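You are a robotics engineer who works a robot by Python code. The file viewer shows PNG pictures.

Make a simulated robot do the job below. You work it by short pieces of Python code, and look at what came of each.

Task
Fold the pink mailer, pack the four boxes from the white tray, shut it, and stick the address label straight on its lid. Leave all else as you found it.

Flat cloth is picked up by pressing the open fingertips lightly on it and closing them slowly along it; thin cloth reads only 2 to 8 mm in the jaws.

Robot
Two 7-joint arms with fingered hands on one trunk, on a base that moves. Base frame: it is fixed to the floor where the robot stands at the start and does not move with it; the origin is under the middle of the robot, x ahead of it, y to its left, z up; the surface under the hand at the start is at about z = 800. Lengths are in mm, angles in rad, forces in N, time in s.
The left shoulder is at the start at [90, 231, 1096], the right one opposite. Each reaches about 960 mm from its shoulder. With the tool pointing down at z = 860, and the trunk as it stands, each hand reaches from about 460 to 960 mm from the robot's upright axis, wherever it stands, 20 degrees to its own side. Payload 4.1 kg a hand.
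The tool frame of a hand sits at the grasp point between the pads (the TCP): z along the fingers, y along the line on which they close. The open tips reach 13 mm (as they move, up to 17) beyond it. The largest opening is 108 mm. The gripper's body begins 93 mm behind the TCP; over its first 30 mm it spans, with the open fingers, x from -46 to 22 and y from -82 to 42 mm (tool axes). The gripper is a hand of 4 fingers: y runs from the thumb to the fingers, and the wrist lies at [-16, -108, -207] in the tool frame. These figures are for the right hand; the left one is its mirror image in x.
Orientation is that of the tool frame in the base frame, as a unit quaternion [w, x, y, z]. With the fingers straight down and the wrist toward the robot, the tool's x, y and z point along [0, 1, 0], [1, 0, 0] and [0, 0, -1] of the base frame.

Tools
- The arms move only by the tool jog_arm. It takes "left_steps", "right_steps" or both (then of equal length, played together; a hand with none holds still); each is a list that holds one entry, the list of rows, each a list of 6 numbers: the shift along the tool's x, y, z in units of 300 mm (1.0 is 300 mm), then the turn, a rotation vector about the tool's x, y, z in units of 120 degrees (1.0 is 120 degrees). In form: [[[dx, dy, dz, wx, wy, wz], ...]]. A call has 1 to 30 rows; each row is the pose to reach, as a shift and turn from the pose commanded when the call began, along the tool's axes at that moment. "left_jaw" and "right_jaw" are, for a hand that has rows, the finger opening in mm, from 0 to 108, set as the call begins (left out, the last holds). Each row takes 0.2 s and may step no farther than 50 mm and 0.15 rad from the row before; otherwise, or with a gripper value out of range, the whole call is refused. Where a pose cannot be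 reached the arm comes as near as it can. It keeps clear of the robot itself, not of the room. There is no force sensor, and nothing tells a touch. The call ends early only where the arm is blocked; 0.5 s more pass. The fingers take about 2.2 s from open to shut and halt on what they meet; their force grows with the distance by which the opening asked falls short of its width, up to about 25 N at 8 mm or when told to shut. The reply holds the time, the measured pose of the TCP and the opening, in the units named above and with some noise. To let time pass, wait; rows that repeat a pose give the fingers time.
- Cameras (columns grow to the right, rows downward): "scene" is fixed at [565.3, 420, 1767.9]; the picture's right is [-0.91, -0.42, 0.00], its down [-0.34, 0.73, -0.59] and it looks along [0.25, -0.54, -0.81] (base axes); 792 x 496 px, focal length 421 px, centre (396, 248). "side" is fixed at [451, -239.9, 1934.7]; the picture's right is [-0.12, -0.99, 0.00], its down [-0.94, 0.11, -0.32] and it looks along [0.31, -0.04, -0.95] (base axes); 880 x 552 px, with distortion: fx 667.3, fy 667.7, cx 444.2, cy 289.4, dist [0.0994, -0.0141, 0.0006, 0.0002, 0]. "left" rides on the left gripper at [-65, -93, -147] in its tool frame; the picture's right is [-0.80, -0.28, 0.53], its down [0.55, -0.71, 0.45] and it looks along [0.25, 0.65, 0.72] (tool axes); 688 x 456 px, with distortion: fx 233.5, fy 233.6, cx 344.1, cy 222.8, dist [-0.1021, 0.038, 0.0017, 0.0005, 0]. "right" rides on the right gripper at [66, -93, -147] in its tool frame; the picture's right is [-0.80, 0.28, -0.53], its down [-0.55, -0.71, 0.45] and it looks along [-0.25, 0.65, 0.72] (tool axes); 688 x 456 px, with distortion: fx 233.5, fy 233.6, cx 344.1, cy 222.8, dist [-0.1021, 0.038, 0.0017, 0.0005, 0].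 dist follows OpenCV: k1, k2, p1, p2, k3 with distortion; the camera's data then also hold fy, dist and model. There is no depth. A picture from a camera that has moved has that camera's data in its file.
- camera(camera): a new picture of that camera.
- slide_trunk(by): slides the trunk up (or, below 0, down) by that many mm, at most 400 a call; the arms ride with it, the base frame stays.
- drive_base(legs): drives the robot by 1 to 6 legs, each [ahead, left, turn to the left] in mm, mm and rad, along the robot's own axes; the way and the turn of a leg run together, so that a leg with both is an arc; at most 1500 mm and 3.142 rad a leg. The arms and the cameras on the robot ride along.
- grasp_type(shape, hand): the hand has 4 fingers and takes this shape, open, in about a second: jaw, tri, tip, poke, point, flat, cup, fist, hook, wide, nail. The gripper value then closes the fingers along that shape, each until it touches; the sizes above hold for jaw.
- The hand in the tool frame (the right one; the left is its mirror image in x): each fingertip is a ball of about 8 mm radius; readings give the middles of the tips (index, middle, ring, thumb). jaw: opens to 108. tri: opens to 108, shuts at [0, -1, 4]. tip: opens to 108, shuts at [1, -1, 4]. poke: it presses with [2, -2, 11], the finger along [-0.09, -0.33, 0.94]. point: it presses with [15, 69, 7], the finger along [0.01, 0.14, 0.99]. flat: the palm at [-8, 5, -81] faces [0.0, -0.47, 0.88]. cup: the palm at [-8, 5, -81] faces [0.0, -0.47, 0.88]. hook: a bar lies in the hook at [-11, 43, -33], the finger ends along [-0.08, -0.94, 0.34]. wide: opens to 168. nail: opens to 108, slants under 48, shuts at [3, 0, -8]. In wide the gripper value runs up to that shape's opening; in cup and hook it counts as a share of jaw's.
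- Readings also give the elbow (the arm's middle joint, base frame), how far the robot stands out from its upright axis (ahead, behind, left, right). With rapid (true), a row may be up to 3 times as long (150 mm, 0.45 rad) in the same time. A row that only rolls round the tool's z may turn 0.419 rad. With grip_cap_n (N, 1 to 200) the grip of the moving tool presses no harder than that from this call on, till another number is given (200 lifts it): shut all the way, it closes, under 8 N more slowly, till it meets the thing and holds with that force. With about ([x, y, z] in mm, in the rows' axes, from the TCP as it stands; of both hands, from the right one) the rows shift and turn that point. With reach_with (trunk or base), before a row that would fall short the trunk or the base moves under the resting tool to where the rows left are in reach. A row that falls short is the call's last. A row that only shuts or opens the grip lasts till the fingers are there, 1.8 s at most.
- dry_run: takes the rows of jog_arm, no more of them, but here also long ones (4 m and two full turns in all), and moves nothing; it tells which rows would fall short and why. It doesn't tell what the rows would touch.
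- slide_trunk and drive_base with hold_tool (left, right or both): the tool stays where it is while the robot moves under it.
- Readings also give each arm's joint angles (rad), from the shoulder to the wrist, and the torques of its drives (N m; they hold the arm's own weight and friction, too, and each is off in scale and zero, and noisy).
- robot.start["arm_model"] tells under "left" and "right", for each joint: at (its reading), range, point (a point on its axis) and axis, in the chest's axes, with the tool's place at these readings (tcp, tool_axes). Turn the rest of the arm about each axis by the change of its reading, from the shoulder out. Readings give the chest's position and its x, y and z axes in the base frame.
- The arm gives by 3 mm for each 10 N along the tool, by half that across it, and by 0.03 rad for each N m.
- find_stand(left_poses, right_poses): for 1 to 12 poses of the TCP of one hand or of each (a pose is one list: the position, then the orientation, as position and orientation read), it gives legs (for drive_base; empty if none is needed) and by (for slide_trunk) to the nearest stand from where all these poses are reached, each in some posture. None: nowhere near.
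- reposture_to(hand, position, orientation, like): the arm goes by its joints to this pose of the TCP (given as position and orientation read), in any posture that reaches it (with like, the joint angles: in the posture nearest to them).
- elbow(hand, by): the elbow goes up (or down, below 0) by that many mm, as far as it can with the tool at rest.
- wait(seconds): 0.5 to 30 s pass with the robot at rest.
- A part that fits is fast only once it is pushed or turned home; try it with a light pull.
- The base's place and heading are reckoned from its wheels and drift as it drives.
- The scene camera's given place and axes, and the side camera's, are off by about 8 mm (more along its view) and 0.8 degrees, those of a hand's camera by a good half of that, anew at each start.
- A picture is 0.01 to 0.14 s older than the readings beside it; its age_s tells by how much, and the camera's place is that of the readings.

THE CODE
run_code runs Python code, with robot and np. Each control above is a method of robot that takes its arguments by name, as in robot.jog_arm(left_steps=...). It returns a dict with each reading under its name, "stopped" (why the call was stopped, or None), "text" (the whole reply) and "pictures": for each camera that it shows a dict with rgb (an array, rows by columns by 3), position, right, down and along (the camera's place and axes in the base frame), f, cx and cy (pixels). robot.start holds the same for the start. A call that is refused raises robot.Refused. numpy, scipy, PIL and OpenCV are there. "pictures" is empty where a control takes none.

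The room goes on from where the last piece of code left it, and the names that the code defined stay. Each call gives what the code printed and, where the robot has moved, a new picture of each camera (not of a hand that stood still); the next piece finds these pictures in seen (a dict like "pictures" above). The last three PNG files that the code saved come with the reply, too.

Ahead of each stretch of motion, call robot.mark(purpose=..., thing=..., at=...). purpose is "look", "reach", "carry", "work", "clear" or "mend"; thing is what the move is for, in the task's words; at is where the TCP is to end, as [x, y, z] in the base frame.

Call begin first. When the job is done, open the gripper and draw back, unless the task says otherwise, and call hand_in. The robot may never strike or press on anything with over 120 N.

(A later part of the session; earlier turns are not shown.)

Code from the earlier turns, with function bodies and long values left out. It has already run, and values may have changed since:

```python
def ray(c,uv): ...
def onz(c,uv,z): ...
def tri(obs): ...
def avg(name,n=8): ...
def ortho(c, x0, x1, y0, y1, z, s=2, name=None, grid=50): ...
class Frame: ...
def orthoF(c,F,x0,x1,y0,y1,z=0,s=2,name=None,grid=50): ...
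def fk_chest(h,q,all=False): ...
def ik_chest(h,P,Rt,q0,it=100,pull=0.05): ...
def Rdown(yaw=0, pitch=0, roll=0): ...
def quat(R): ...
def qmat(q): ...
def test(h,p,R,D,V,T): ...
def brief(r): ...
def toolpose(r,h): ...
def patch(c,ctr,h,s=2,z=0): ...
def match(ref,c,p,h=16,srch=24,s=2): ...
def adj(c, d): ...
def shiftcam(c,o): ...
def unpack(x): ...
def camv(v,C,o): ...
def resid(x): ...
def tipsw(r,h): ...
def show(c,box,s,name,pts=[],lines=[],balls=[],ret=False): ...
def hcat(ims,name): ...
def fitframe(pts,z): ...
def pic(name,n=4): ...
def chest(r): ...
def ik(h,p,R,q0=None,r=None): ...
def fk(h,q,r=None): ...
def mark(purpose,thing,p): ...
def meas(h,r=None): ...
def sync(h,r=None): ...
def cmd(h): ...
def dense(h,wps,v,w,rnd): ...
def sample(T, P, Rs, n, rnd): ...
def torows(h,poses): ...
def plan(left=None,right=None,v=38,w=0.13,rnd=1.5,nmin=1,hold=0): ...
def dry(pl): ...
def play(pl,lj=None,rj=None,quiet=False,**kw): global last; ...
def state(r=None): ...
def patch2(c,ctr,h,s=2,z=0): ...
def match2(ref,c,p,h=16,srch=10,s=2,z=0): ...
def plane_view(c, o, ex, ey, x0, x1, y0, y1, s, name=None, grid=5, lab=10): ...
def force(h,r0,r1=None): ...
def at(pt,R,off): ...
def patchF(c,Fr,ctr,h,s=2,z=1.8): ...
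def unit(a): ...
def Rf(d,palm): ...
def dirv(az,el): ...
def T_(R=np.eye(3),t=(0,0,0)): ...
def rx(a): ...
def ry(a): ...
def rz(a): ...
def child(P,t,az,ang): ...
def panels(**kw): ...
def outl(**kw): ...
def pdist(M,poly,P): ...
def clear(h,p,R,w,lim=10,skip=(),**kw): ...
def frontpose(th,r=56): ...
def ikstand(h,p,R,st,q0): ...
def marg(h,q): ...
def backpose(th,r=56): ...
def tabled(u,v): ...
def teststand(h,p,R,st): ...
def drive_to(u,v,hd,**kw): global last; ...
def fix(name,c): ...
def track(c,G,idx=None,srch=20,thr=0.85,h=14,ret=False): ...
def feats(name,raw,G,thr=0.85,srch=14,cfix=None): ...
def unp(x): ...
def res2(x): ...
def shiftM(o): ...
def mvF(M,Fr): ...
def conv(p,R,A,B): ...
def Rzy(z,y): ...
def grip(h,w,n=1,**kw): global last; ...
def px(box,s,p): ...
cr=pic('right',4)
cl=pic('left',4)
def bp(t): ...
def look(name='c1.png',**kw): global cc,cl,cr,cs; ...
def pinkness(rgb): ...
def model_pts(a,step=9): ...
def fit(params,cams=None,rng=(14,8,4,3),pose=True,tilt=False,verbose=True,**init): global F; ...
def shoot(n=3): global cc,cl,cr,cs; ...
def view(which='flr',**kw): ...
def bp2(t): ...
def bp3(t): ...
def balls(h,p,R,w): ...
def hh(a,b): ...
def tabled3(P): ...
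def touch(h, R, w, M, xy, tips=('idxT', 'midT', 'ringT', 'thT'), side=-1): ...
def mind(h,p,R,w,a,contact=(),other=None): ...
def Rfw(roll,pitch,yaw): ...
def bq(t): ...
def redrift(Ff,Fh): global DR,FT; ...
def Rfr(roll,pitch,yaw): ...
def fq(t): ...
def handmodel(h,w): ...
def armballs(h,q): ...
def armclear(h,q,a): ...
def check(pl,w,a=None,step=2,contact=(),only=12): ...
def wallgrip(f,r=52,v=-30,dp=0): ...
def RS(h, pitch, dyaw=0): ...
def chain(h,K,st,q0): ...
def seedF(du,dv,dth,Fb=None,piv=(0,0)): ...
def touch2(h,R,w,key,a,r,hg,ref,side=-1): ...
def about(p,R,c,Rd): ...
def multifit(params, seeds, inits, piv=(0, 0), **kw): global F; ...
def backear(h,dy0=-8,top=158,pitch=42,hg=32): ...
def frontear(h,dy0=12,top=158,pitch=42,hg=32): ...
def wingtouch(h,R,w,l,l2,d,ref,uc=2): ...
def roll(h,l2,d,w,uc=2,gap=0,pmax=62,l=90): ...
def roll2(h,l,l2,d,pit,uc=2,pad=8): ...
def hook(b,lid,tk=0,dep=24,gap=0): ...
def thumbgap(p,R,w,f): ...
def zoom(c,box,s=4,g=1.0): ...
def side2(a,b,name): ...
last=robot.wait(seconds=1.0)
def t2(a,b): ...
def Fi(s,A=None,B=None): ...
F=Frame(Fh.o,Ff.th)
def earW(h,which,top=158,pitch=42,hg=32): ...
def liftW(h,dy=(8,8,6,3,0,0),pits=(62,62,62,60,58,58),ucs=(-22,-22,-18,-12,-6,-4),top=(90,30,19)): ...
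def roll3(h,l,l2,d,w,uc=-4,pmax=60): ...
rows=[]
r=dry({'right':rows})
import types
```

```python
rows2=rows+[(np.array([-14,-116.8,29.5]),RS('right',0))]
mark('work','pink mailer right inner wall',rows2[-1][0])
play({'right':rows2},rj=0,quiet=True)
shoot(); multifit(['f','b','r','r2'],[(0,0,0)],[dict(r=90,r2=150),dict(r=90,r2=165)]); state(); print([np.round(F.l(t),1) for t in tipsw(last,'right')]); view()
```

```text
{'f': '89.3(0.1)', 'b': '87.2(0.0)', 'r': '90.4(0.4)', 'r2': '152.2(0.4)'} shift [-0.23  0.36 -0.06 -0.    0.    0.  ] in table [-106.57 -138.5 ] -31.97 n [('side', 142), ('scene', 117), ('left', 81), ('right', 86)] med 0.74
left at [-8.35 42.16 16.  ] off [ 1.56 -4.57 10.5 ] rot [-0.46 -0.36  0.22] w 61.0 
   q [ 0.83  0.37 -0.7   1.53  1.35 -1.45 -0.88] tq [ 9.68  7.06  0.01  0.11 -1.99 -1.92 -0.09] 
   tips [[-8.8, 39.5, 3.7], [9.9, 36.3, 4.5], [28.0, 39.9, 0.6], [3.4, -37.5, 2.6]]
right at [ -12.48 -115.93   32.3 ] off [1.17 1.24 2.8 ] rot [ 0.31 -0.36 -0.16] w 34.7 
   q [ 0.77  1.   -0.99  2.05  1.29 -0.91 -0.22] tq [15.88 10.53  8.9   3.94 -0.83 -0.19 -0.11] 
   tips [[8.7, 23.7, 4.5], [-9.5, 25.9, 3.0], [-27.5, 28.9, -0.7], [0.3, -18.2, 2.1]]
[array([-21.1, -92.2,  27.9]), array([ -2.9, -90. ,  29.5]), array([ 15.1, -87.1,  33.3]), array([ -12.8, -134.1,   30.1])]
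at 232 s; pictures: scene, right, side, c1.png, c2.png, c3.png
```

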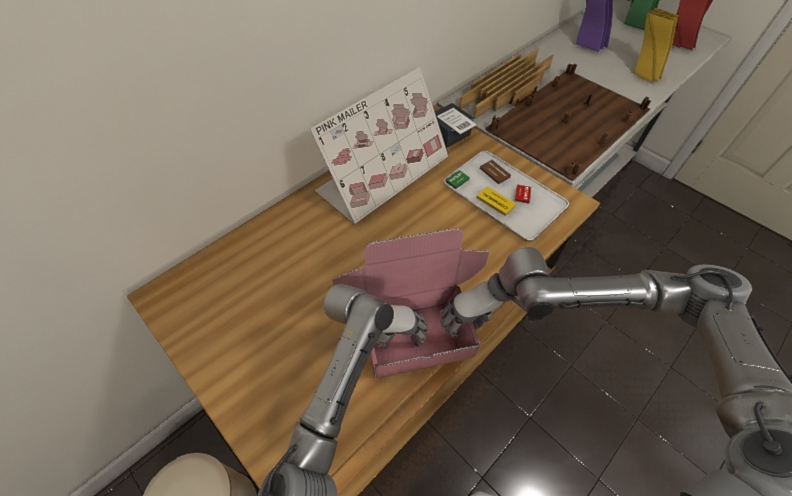

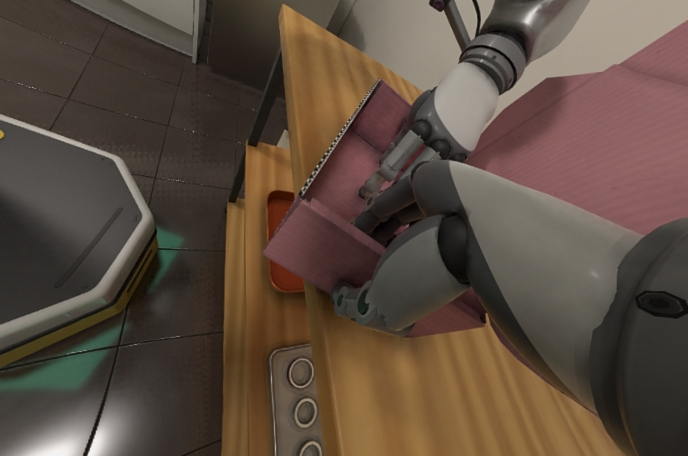

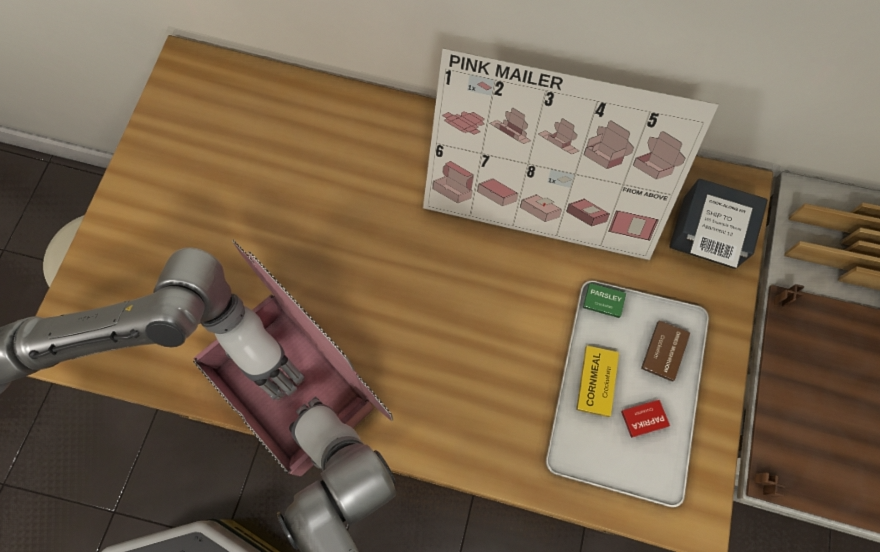

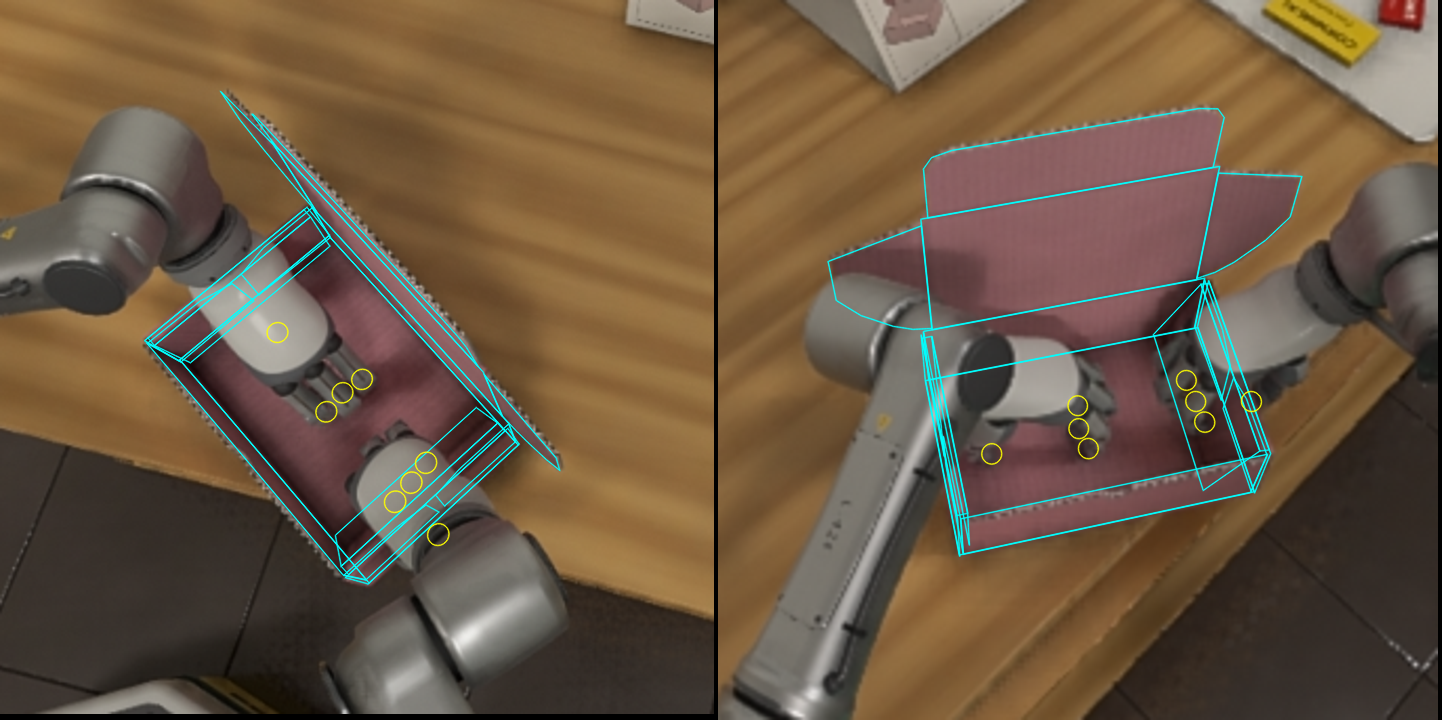

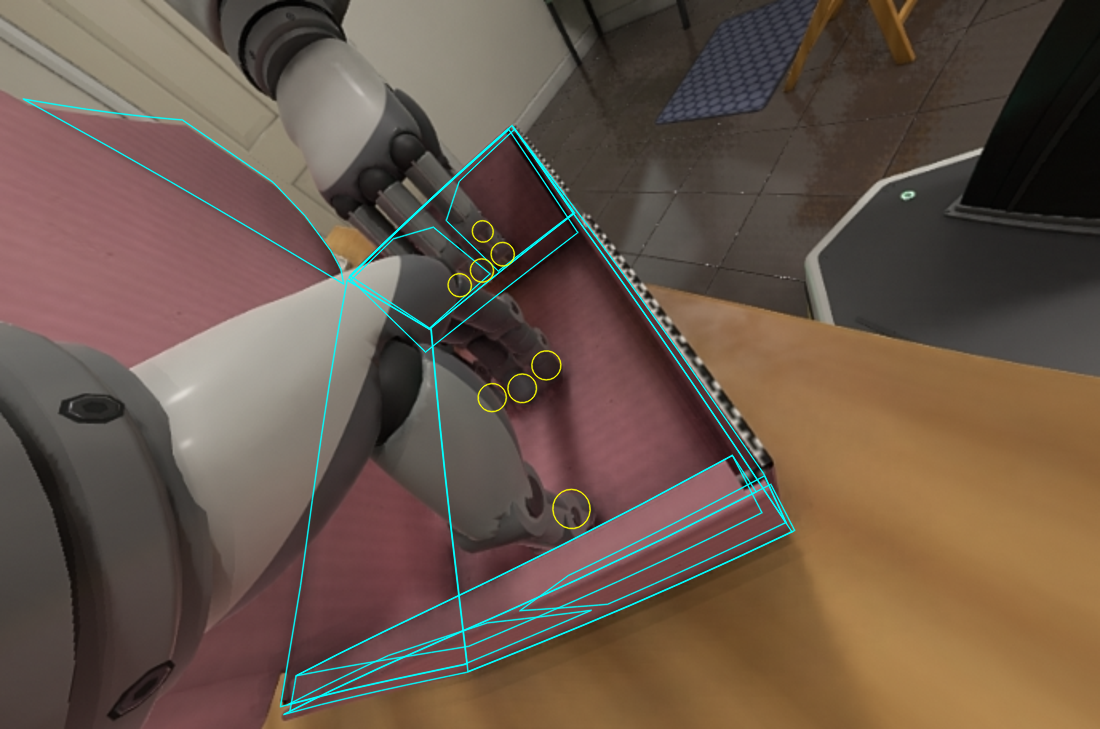

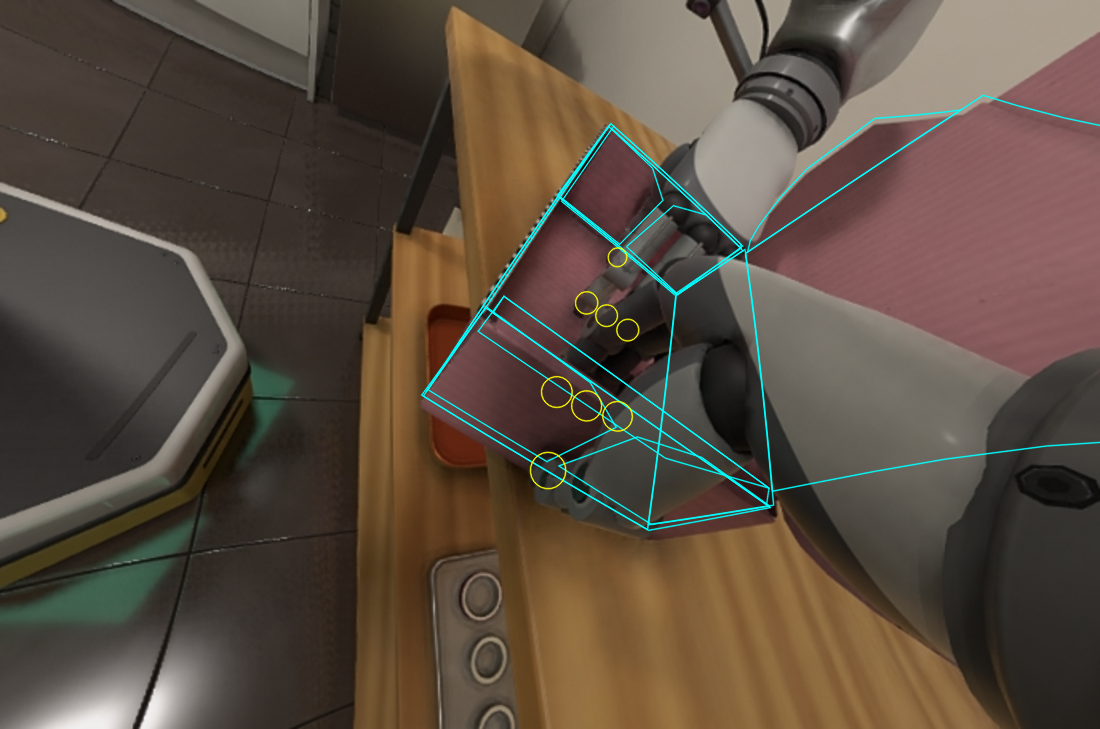

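```python
p0,R0=cmd('right')
rr=[(p0+np.array([0,-4.0*min(1,(i+1)/8),0]),R0) for i in range(12)]
play({'right':rr},quiet=True)
shoot(); multifit(['f','b','r','r2'],[(0,0,0)],[dict(r=90,r2=165),dict(r=90,r2=176)]); state(); print([np.round(F.l(t),1) for t in tipsw(last,'right')]); view()
```

```text
{'f': '89.0(0.1)', 'b': '87.3(0.0)', 'r': '91.9(0.6)', 'r2': '181.6(0.5)'} shift [ 0.22 -0.24  0.01 -0.    0.    0.  ] in table [-106.52 -138.82] -31.97 n [('side', 134), ('scene', 123), ('left', 81), ('right', 85)] med 0.75
left at [-7.77 44.94 14.7 ] off [ 2.35 -2.03  9.2 ] rot [-0.1  -0.31  0.12] w 59.3 
   q [ 0.83  0.37 -0.7   1.53  1.35 -1.45 -0.88] tq [ 9.97  4.51 -0.19  0.77 -1.22 -1.4  -0.06] 
   tips [[-9.3, 38.3, 3.4], [10.2, 37.2, 3.9], [28.0, 39.9, 0.6], [3.9, -37.5, 3.0]]
right at [ -11.6  -121.03   30.2 ] off [ 2.28 -0.1   0.7 ] rot [-0.   -0.51 -0.06] w 15.6 
   q [ 0.76  1.01 -0.99  2.05  1.3  -0.91 -0.23] tq [17.57  6.83  9.19  5.19 -0.46  1.17  0.01] 
   tips [[8.2, 11.2, 3.7], [-9.7, 13.2, 1.9], [-27.4, 15.2, -1.4], [0.5, -6.8, 0.2]]
[array([ -19.8, -109.8,   26.4]), array([  -1.9, -107.8,   28.4]), array([  15.8, -105.8,   31.8]), array([ -12.1, -127.8,   30. ])]
at 235 s; pictures: scene, right, side, c1.png, c2.png, c3.png
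```

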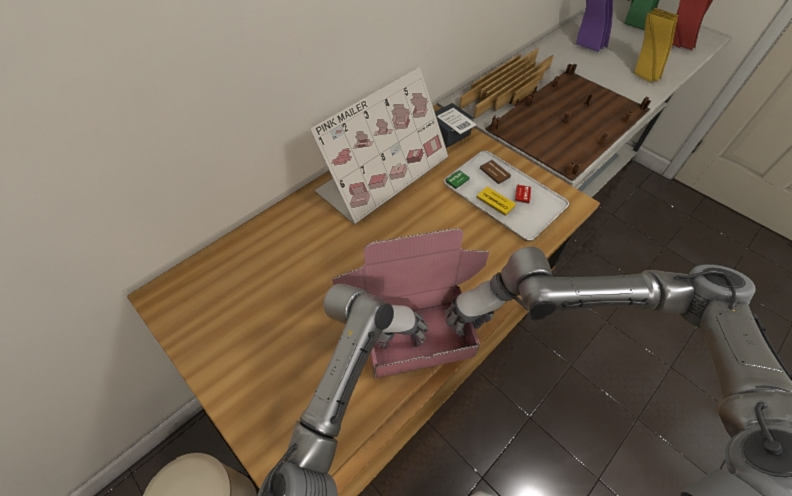

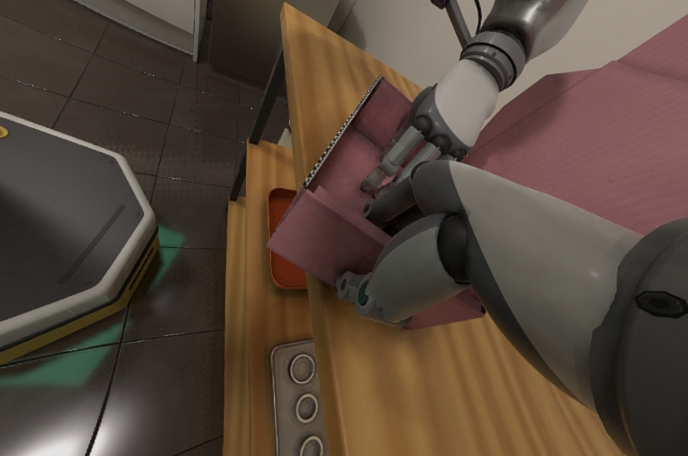

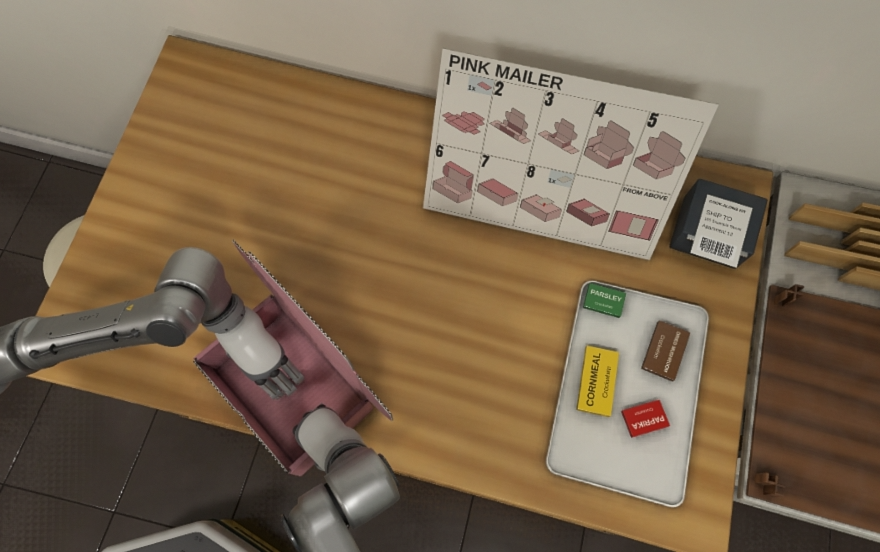

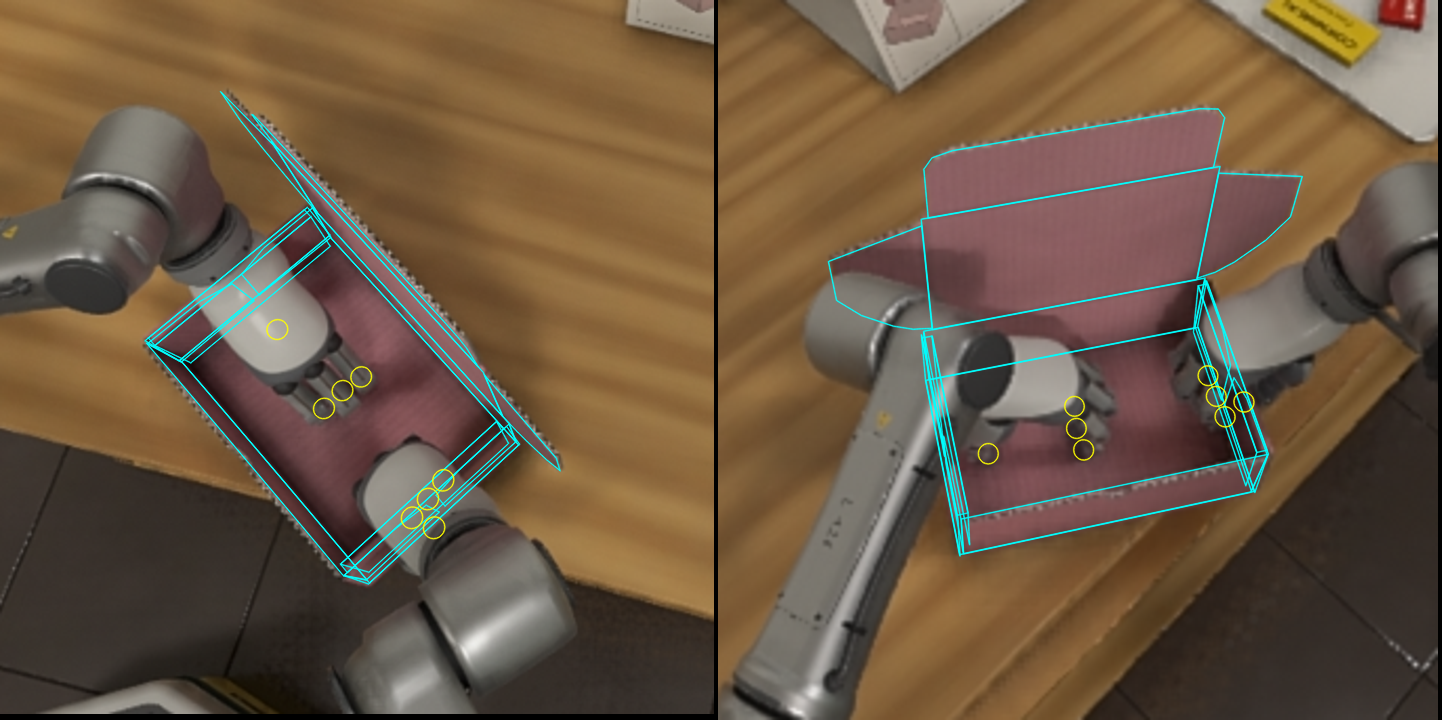

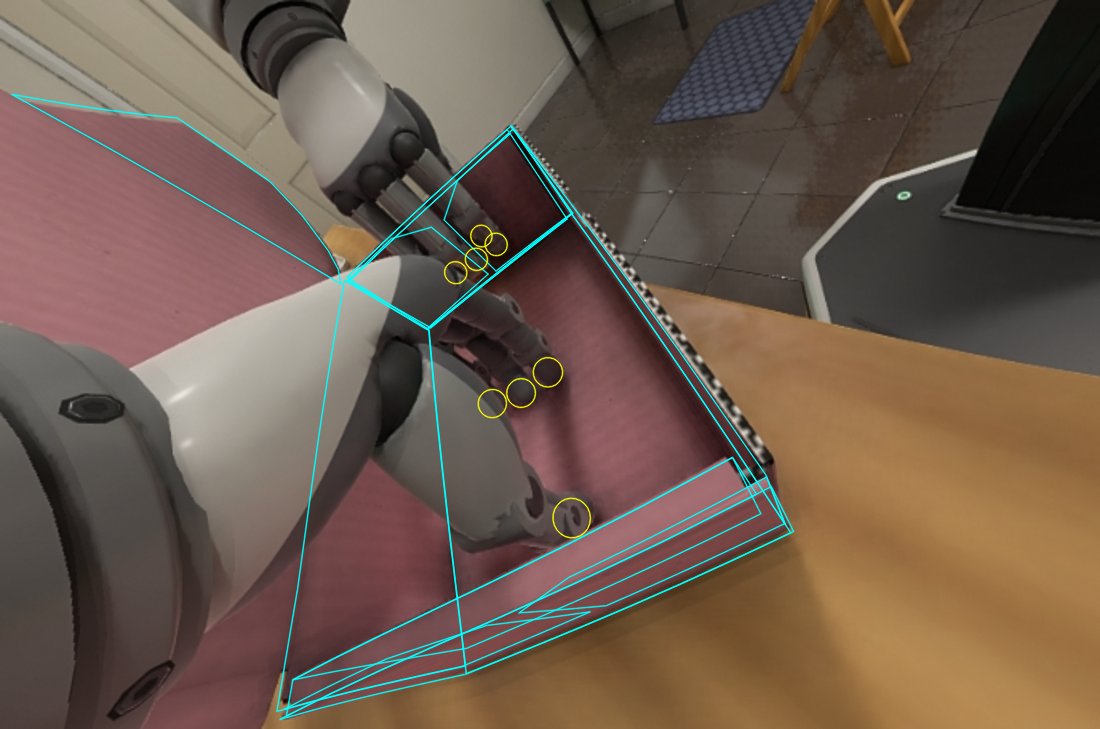

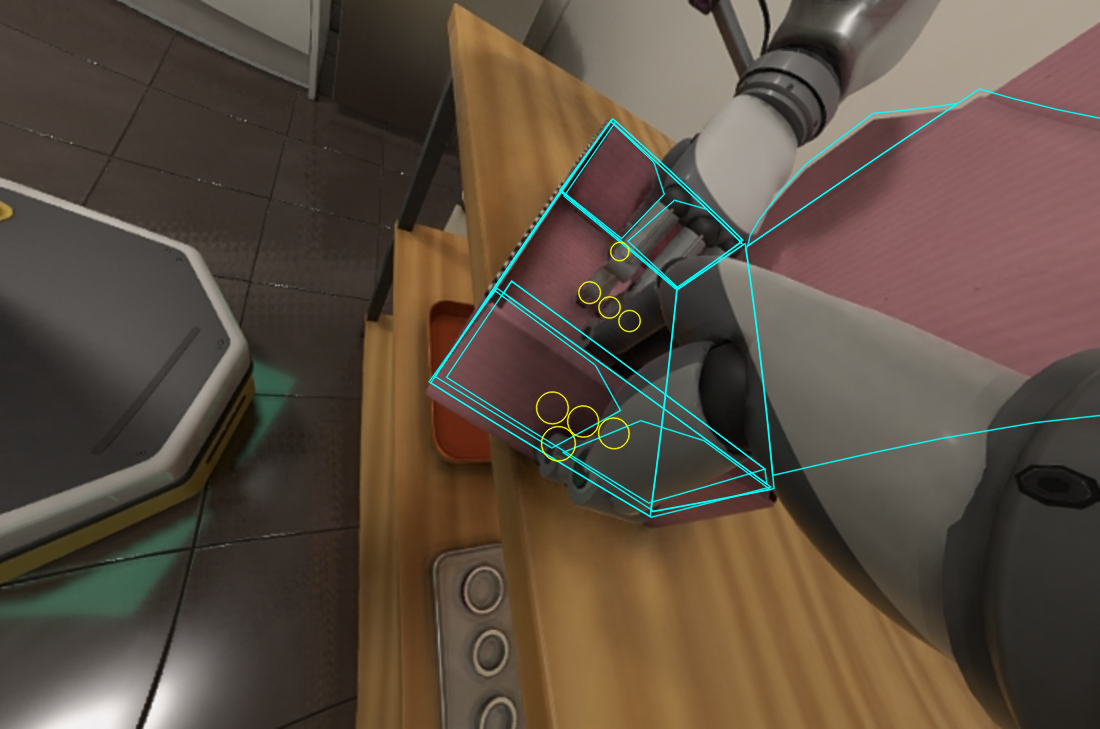

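```python
za=zoom(cl,(270,60,390,200),5,1.8); zb=zoom(cr,(260,150,400,300),5,1.5)
p0,R0=cmd('right')
rr=[(p0+np.array([0,0,-d]),R0) for d in (2.5,5,7,7)]
mark('work','pink mailer right inner wall',rr[-1][0])
play({'right':rr},quiet=True)
shoot(); state(); print([np.round(F.l(t),1) for t in tipsw(last,'right')])
zc=zoom(cl,(270,60,390,200),5,1.8); zd=zoom(cr,(260,150,400,300),5,1.5)
side2(za,zc,'z1.png'); side2(zb,zd,'z2.png')
```

```text
left at [-7.99 44.98 14.5 ] off [ 2.13 -1.99  9.  ] rot [-0.1  -0.31  0.12] w 59.3 
   q [ 0.83  0.37 -0.7   1.52  1.35 -1.45 -0.89] tq [10.13  4.7  -0.64  1.23 -0.89 -1.61  0.11] 
   tips [[-9.3, 38.3, 3.4], [10.2, 37.2, 3.9], [28.0, 39.9, 0.6], [3.9, -37.5, 3.0]]
right at [ -12.21 -121.82   30.  ] off [ 1.67 -0.9   7.5 ] rot [ 0.2  -0.67  0.09] w 13.1 
   q [ 0.76  1.01 -0.99  2.04  1.3  -0.9  -0.24] tq [11.77  5.78  4.13  2.42 -0.49  0.31 -0.07] 
   tips [[8.9, 11.5, 3.0], [-9.2, 12.2, 1.9], [-27.9, 12.5, -1.2], [1.2, -7.7, 1.6]]
[array([ -21.1, -110.3,   26.9]), array([  -3. , -109.6,   28.3]), array([  15.6, -109.3,   31.6]), array([ -13.4, -129.5,   28.4])]
at 236 s; pictures: scene, side, z1.png, z2.png
```

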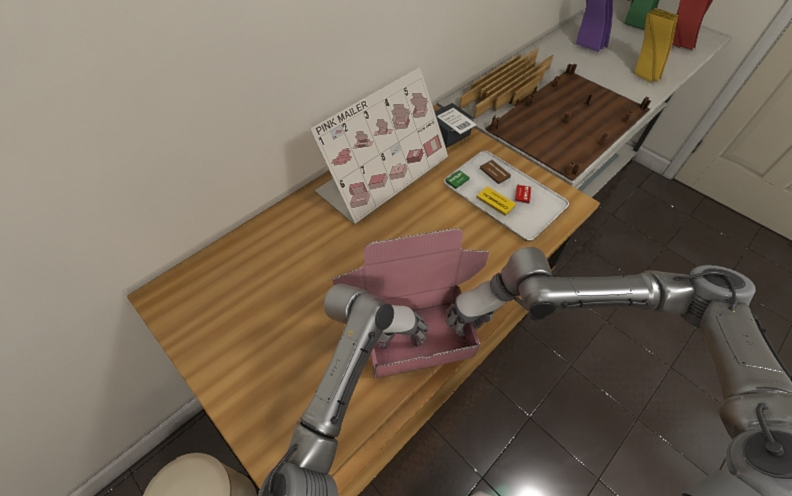

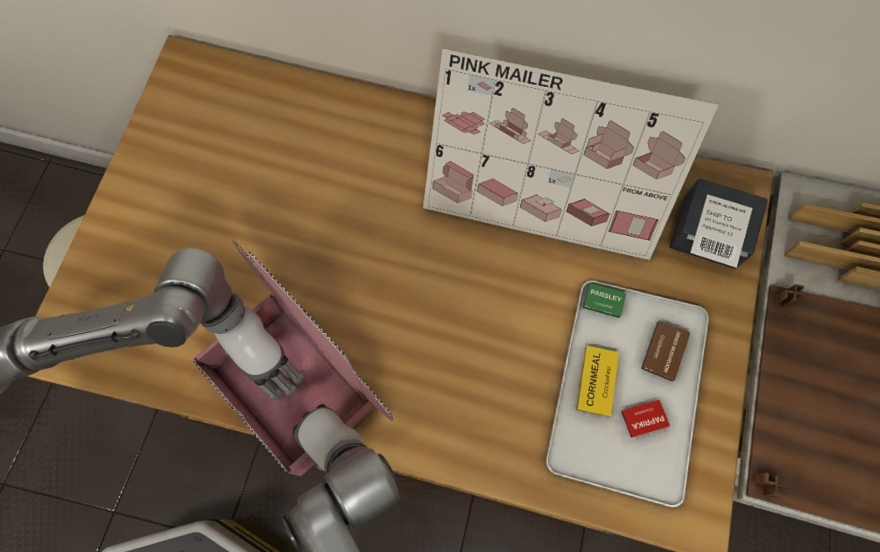

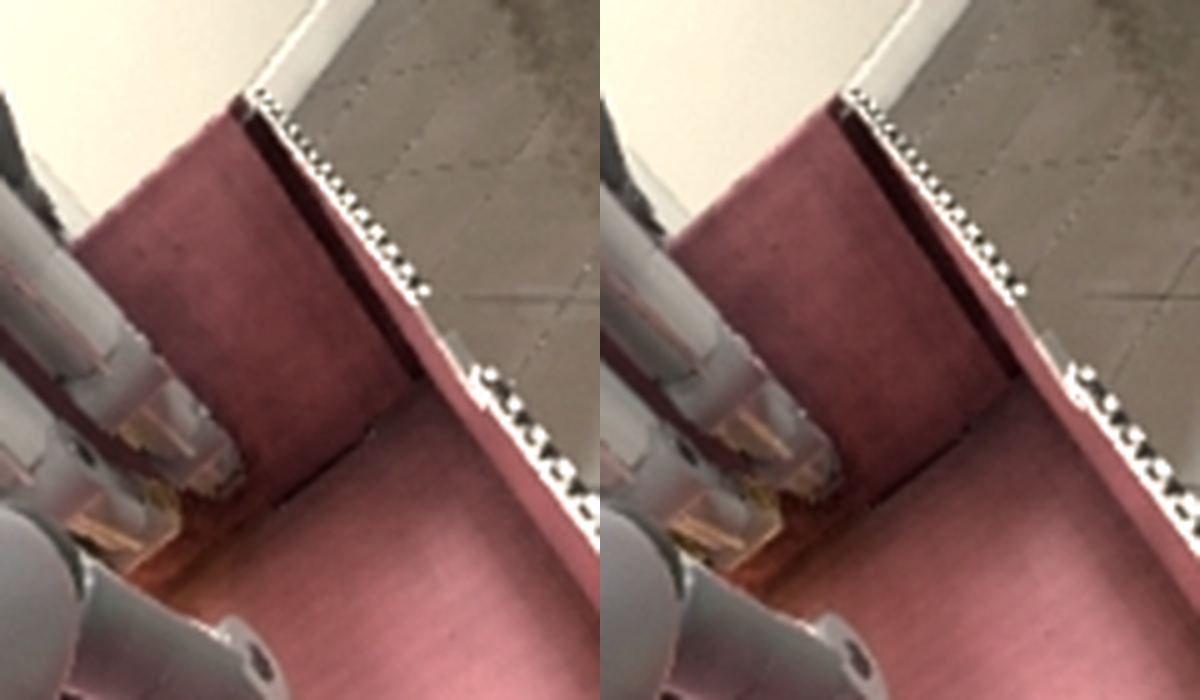

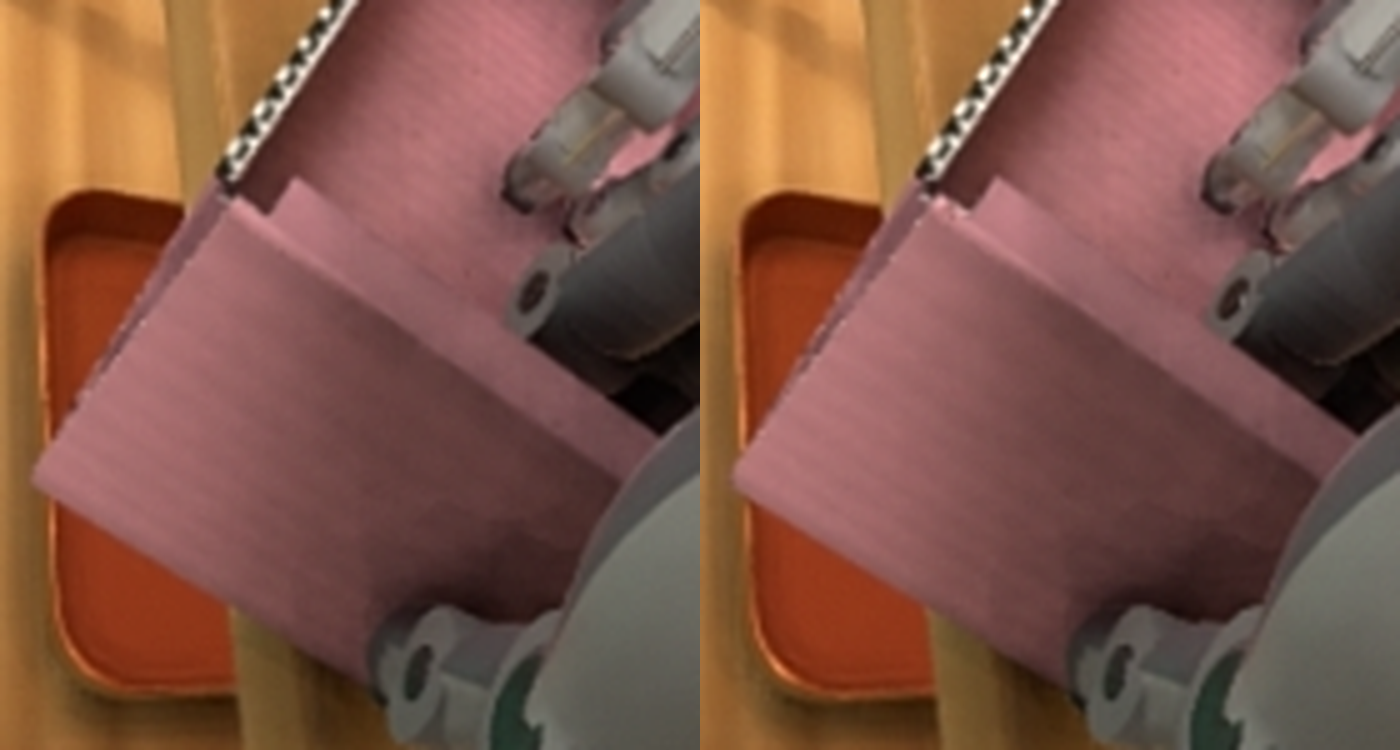

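```python
ims=[]
for k in range(6):
    ims.append(pic('left'))
c=dict(ims[0]); c['rgb']=np.mean([i['rgb'].astype(float) for i in ims],0).astype(np.uint8)
ims=[pic('right') for k in range(6)]
d=dict(ims[0]); d['rgb']=np.mean([i['rgb'].astype(float) for i in ims],0).astype(np.uint8)
za=zoom(c,(305,120,375,190),10,2.2); zb=zoom(d,(350,80,420,150),10,2.0)
side2(za,zb,'z1.png')
```

```text
at 236 s; pictures: z1.png
```

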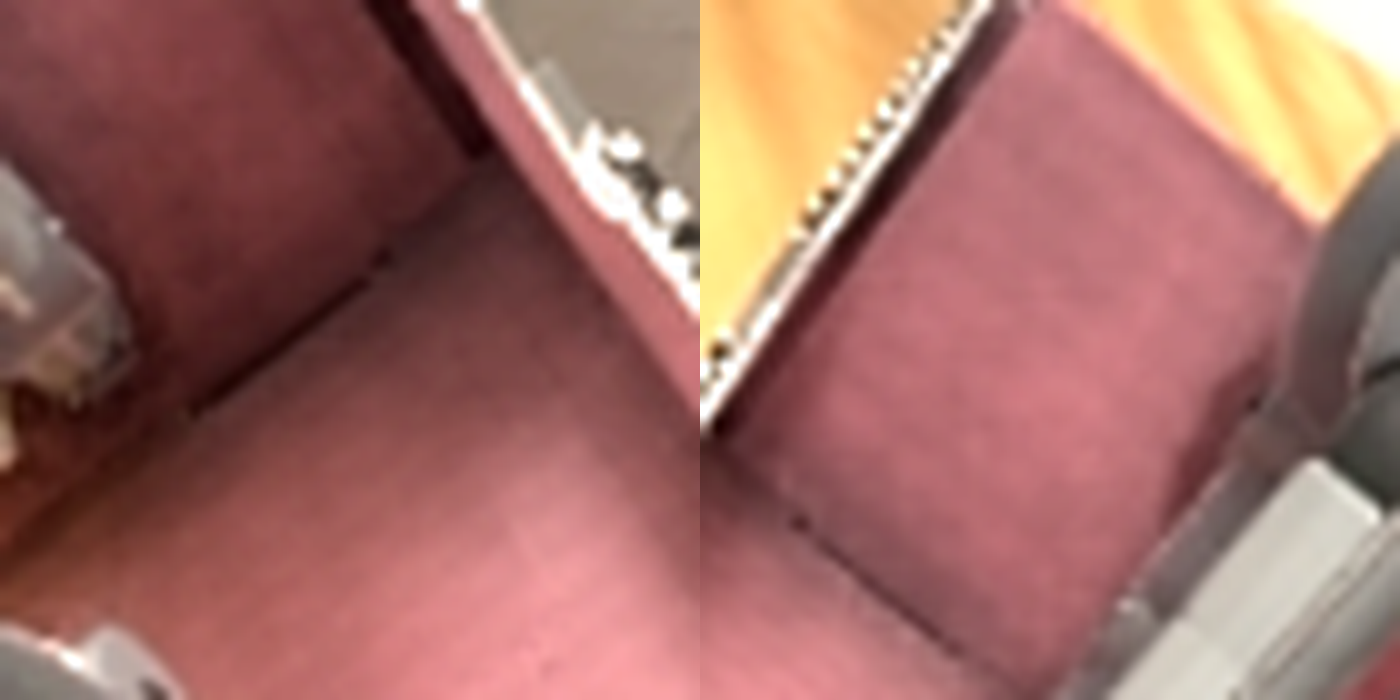

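```python
import inspect, dis
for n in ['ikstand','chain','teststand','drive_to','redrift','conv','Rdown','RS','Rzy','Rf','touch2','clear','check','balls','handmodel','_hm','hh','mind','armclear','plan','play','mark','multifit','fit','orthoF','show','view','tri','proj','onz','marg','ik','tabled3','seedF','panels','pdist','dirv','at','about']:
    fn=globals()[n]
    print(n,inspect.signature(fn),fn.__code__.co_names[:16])
q0=np.array(last['right_joints']) if 'right_joints' in last else None
print([k for k in last.keys()])
```

```text
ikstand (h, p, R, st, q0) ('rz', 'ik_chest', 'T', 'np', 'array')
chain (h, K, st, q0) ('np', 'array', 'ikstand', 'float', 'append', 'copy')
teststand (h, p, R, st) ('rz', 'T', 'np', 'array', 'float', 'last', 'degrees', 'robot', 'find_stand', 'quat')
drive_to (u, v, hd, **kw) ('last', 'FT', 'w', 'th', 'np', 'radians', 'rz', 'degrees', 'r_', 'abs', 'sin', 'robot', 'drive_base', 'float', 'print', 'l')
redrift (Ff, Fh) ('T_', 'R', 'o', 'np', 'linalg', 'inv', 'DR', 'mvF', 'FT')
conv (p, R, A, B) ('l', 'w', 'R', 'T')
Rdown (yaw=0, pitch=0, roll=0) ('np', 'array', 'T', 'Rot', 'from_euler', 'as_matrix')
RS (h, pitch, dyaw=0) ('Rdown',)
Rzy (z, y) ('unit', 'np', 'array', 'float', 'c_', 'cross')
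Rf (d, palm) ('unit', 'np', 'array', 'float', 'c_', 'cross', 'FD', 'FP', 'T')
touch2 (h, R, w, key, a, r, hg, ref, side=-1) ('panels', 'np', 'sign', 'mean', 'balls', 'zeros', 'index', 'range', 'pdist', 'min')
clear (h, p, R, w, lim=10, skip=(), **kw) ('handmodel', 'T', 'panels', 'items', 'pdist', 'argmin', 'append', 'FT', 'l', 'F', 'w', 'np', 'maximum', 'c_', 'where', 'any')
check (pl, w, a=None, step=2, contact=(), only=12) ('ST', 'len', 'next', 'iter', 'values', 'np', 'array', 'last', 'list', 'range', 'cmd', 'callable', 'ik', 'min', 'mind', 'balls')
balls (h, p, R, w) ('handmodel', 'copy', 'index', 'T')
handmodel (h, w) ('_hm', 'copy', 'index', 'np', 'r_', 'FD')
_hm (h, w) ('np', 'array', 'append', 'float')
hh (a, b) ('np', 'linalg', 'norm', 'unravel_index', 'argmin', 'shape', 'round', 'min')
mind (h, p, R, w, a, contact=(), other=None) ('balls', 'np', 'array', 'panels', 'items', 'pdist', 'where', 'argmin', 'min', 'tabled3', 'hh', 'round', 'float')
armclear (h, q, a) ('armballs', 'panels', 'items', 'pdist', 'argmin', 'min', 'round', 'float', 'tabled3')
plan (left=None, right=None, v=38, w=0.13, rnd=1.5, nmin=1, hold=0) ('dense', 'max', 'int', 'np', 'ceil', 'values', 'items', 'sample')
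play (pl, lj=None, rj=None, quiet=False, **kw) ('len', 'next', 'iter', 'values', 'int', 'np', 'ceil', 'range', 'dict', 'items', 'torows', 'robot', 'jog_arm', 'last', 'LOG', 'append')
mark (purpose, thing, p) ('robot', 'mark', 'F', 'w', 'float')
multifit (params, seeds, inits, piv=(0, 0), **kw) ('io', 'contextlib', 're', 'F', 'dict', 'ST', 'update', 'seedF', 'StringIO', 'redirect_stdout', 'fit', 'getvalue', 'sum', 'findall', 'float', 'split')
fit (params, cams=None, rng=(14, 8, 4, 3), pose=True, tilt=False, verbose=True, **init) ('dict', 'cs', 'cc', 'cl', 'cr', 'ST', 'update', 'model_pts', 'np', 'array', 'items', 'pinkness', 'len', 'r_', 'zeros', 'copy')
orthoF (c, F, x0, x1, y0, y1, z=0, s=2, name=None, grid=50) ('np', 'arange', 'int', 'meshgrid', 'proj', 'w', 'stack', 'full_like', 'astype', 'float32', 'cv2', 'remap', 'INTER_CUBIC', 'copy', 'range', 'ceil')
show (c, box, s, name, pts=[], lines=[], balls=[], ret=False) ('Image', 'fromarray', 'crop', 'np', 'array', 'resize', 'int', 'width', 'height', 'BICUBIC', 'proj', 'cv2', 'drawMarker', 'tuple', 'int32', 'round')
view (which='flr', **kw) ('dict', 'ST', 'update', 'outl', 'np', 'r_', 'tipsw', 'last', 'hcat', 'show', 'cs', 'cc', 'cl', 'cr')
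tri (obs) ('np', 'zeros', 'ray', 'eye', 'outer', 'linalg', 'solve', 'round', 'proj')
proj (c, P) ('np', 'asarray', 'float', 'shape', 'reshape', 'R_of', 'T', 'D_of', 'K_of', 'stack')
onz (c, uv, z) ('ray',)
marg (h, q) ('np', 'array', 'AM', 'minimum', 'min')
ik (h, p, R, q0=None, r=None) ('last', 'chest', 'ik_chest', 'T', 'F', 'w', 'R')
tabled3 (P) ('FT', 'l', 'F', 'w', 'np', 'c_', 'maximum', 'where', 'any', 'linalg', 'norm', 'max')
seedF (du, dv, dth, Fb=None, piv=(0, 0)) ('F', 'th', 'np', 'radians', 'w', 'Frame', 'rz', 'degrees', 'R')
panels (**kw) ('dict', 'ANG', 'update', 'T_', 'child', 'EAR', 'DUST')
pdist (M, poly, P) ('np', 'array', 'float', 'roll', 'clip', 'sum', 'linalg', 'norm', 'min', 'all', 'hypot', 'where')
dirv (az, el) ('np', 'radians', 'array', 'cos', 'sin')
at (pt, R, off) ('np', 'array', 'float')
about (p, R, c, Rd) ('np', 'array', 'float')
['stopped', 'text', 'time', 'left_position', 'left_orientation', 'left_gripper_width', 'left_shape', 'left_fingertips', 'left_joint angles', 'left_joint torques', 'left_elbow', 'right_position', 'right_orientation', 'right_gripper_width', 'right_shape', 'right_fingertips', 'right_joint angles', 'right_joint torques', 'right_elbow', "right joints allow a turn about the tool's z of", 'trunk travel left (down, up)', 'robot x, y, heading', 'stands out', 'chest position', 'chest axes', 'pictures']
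at 236 s; pictures: none, as the robot has not moved
```

```python
dis.dis(ikstand)
print(last['chest position'],last['trunk travel left (down, up)'],last['robot x, y, heading'])
def avgpic(n,k=6):
    ims=[pic(n) for i in range(k)]
    c=dict(ims[0]); c['rgb']=np.mean([i['rgb'].astype(float) for i in ims],0).round().astype(np.uint8); return c
As=avgpic('side'); Ac=avgpic('scene')
from PIL import Image
Image.fromarray(As['rgb']).crop((540,170,790,520)).resize((1000,1400),Image.BICUBIC).save('z1.png')
Image.fromarray(Ac['rgb']).crop((420,90,590,250)).resize((1360,1280),Image.BICUBIC).save('z2.png')
```

```text
2           RESUME                   0

  3           LOAD_FAST                3 (st)
              UNPACK_SEQUENCE          4
              STORE_FAST_STORE_FAST   86 (u, v)
              STORE_FAST_STORE_FAST  120 (hd, T)
              LOAD_GLOBAL              1 (rz + NULL)
              LOAD_FAST                7 (hd)
              CALL                     1
              STORE_FAST               9 (Rb)

  4           LOAD_GLOBAL              3 (ik_chest + NULL)
              LOAD_FAST_LOAD_FAST      9 (h, Rb)
              LOAD_ATTR                4 (T)
              LOAD_GLOBAL              6 (np)
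              LOAD_ATTR                9 (array + NULL|self)
              LOAD_FAST                1 (p)
              CALL                     1
              LOAD_FAST_LOAD_FAST     86 (u, v)
              LOAD_CONST               1 (269)
              LOAD_FAST                8 (T)
              BINARY_OP                0 (+)
              BUILD_LIST               3
              BINARY_OP               10 (-)
              BINARY_OP                4 (@)
              BUILD_LIST               0
              LOAD_CONST               2 ((3, 0, 0))
              LIST_EXTEND              1
              BINARY_OP               10 (-)
              LOAD_FAST                9 (Rb)
              LOAD_ATTR                4 (T)
              LOAD_FAST                2 (R)
              BINARY_OP                4 (@)
              LOAD_FAST                4 (q0)
              LOAD_CONST               3 (40)
              LOAD_CONST               4 (('it',))
              CALL_KW                  5
              RETURN_VALUE
[232.2, 410.0, 1197.0] [-704.0, 236.0] [232.9, 412.3, -0.648]
at 236 s; pictures: z1.png, z2.png
```

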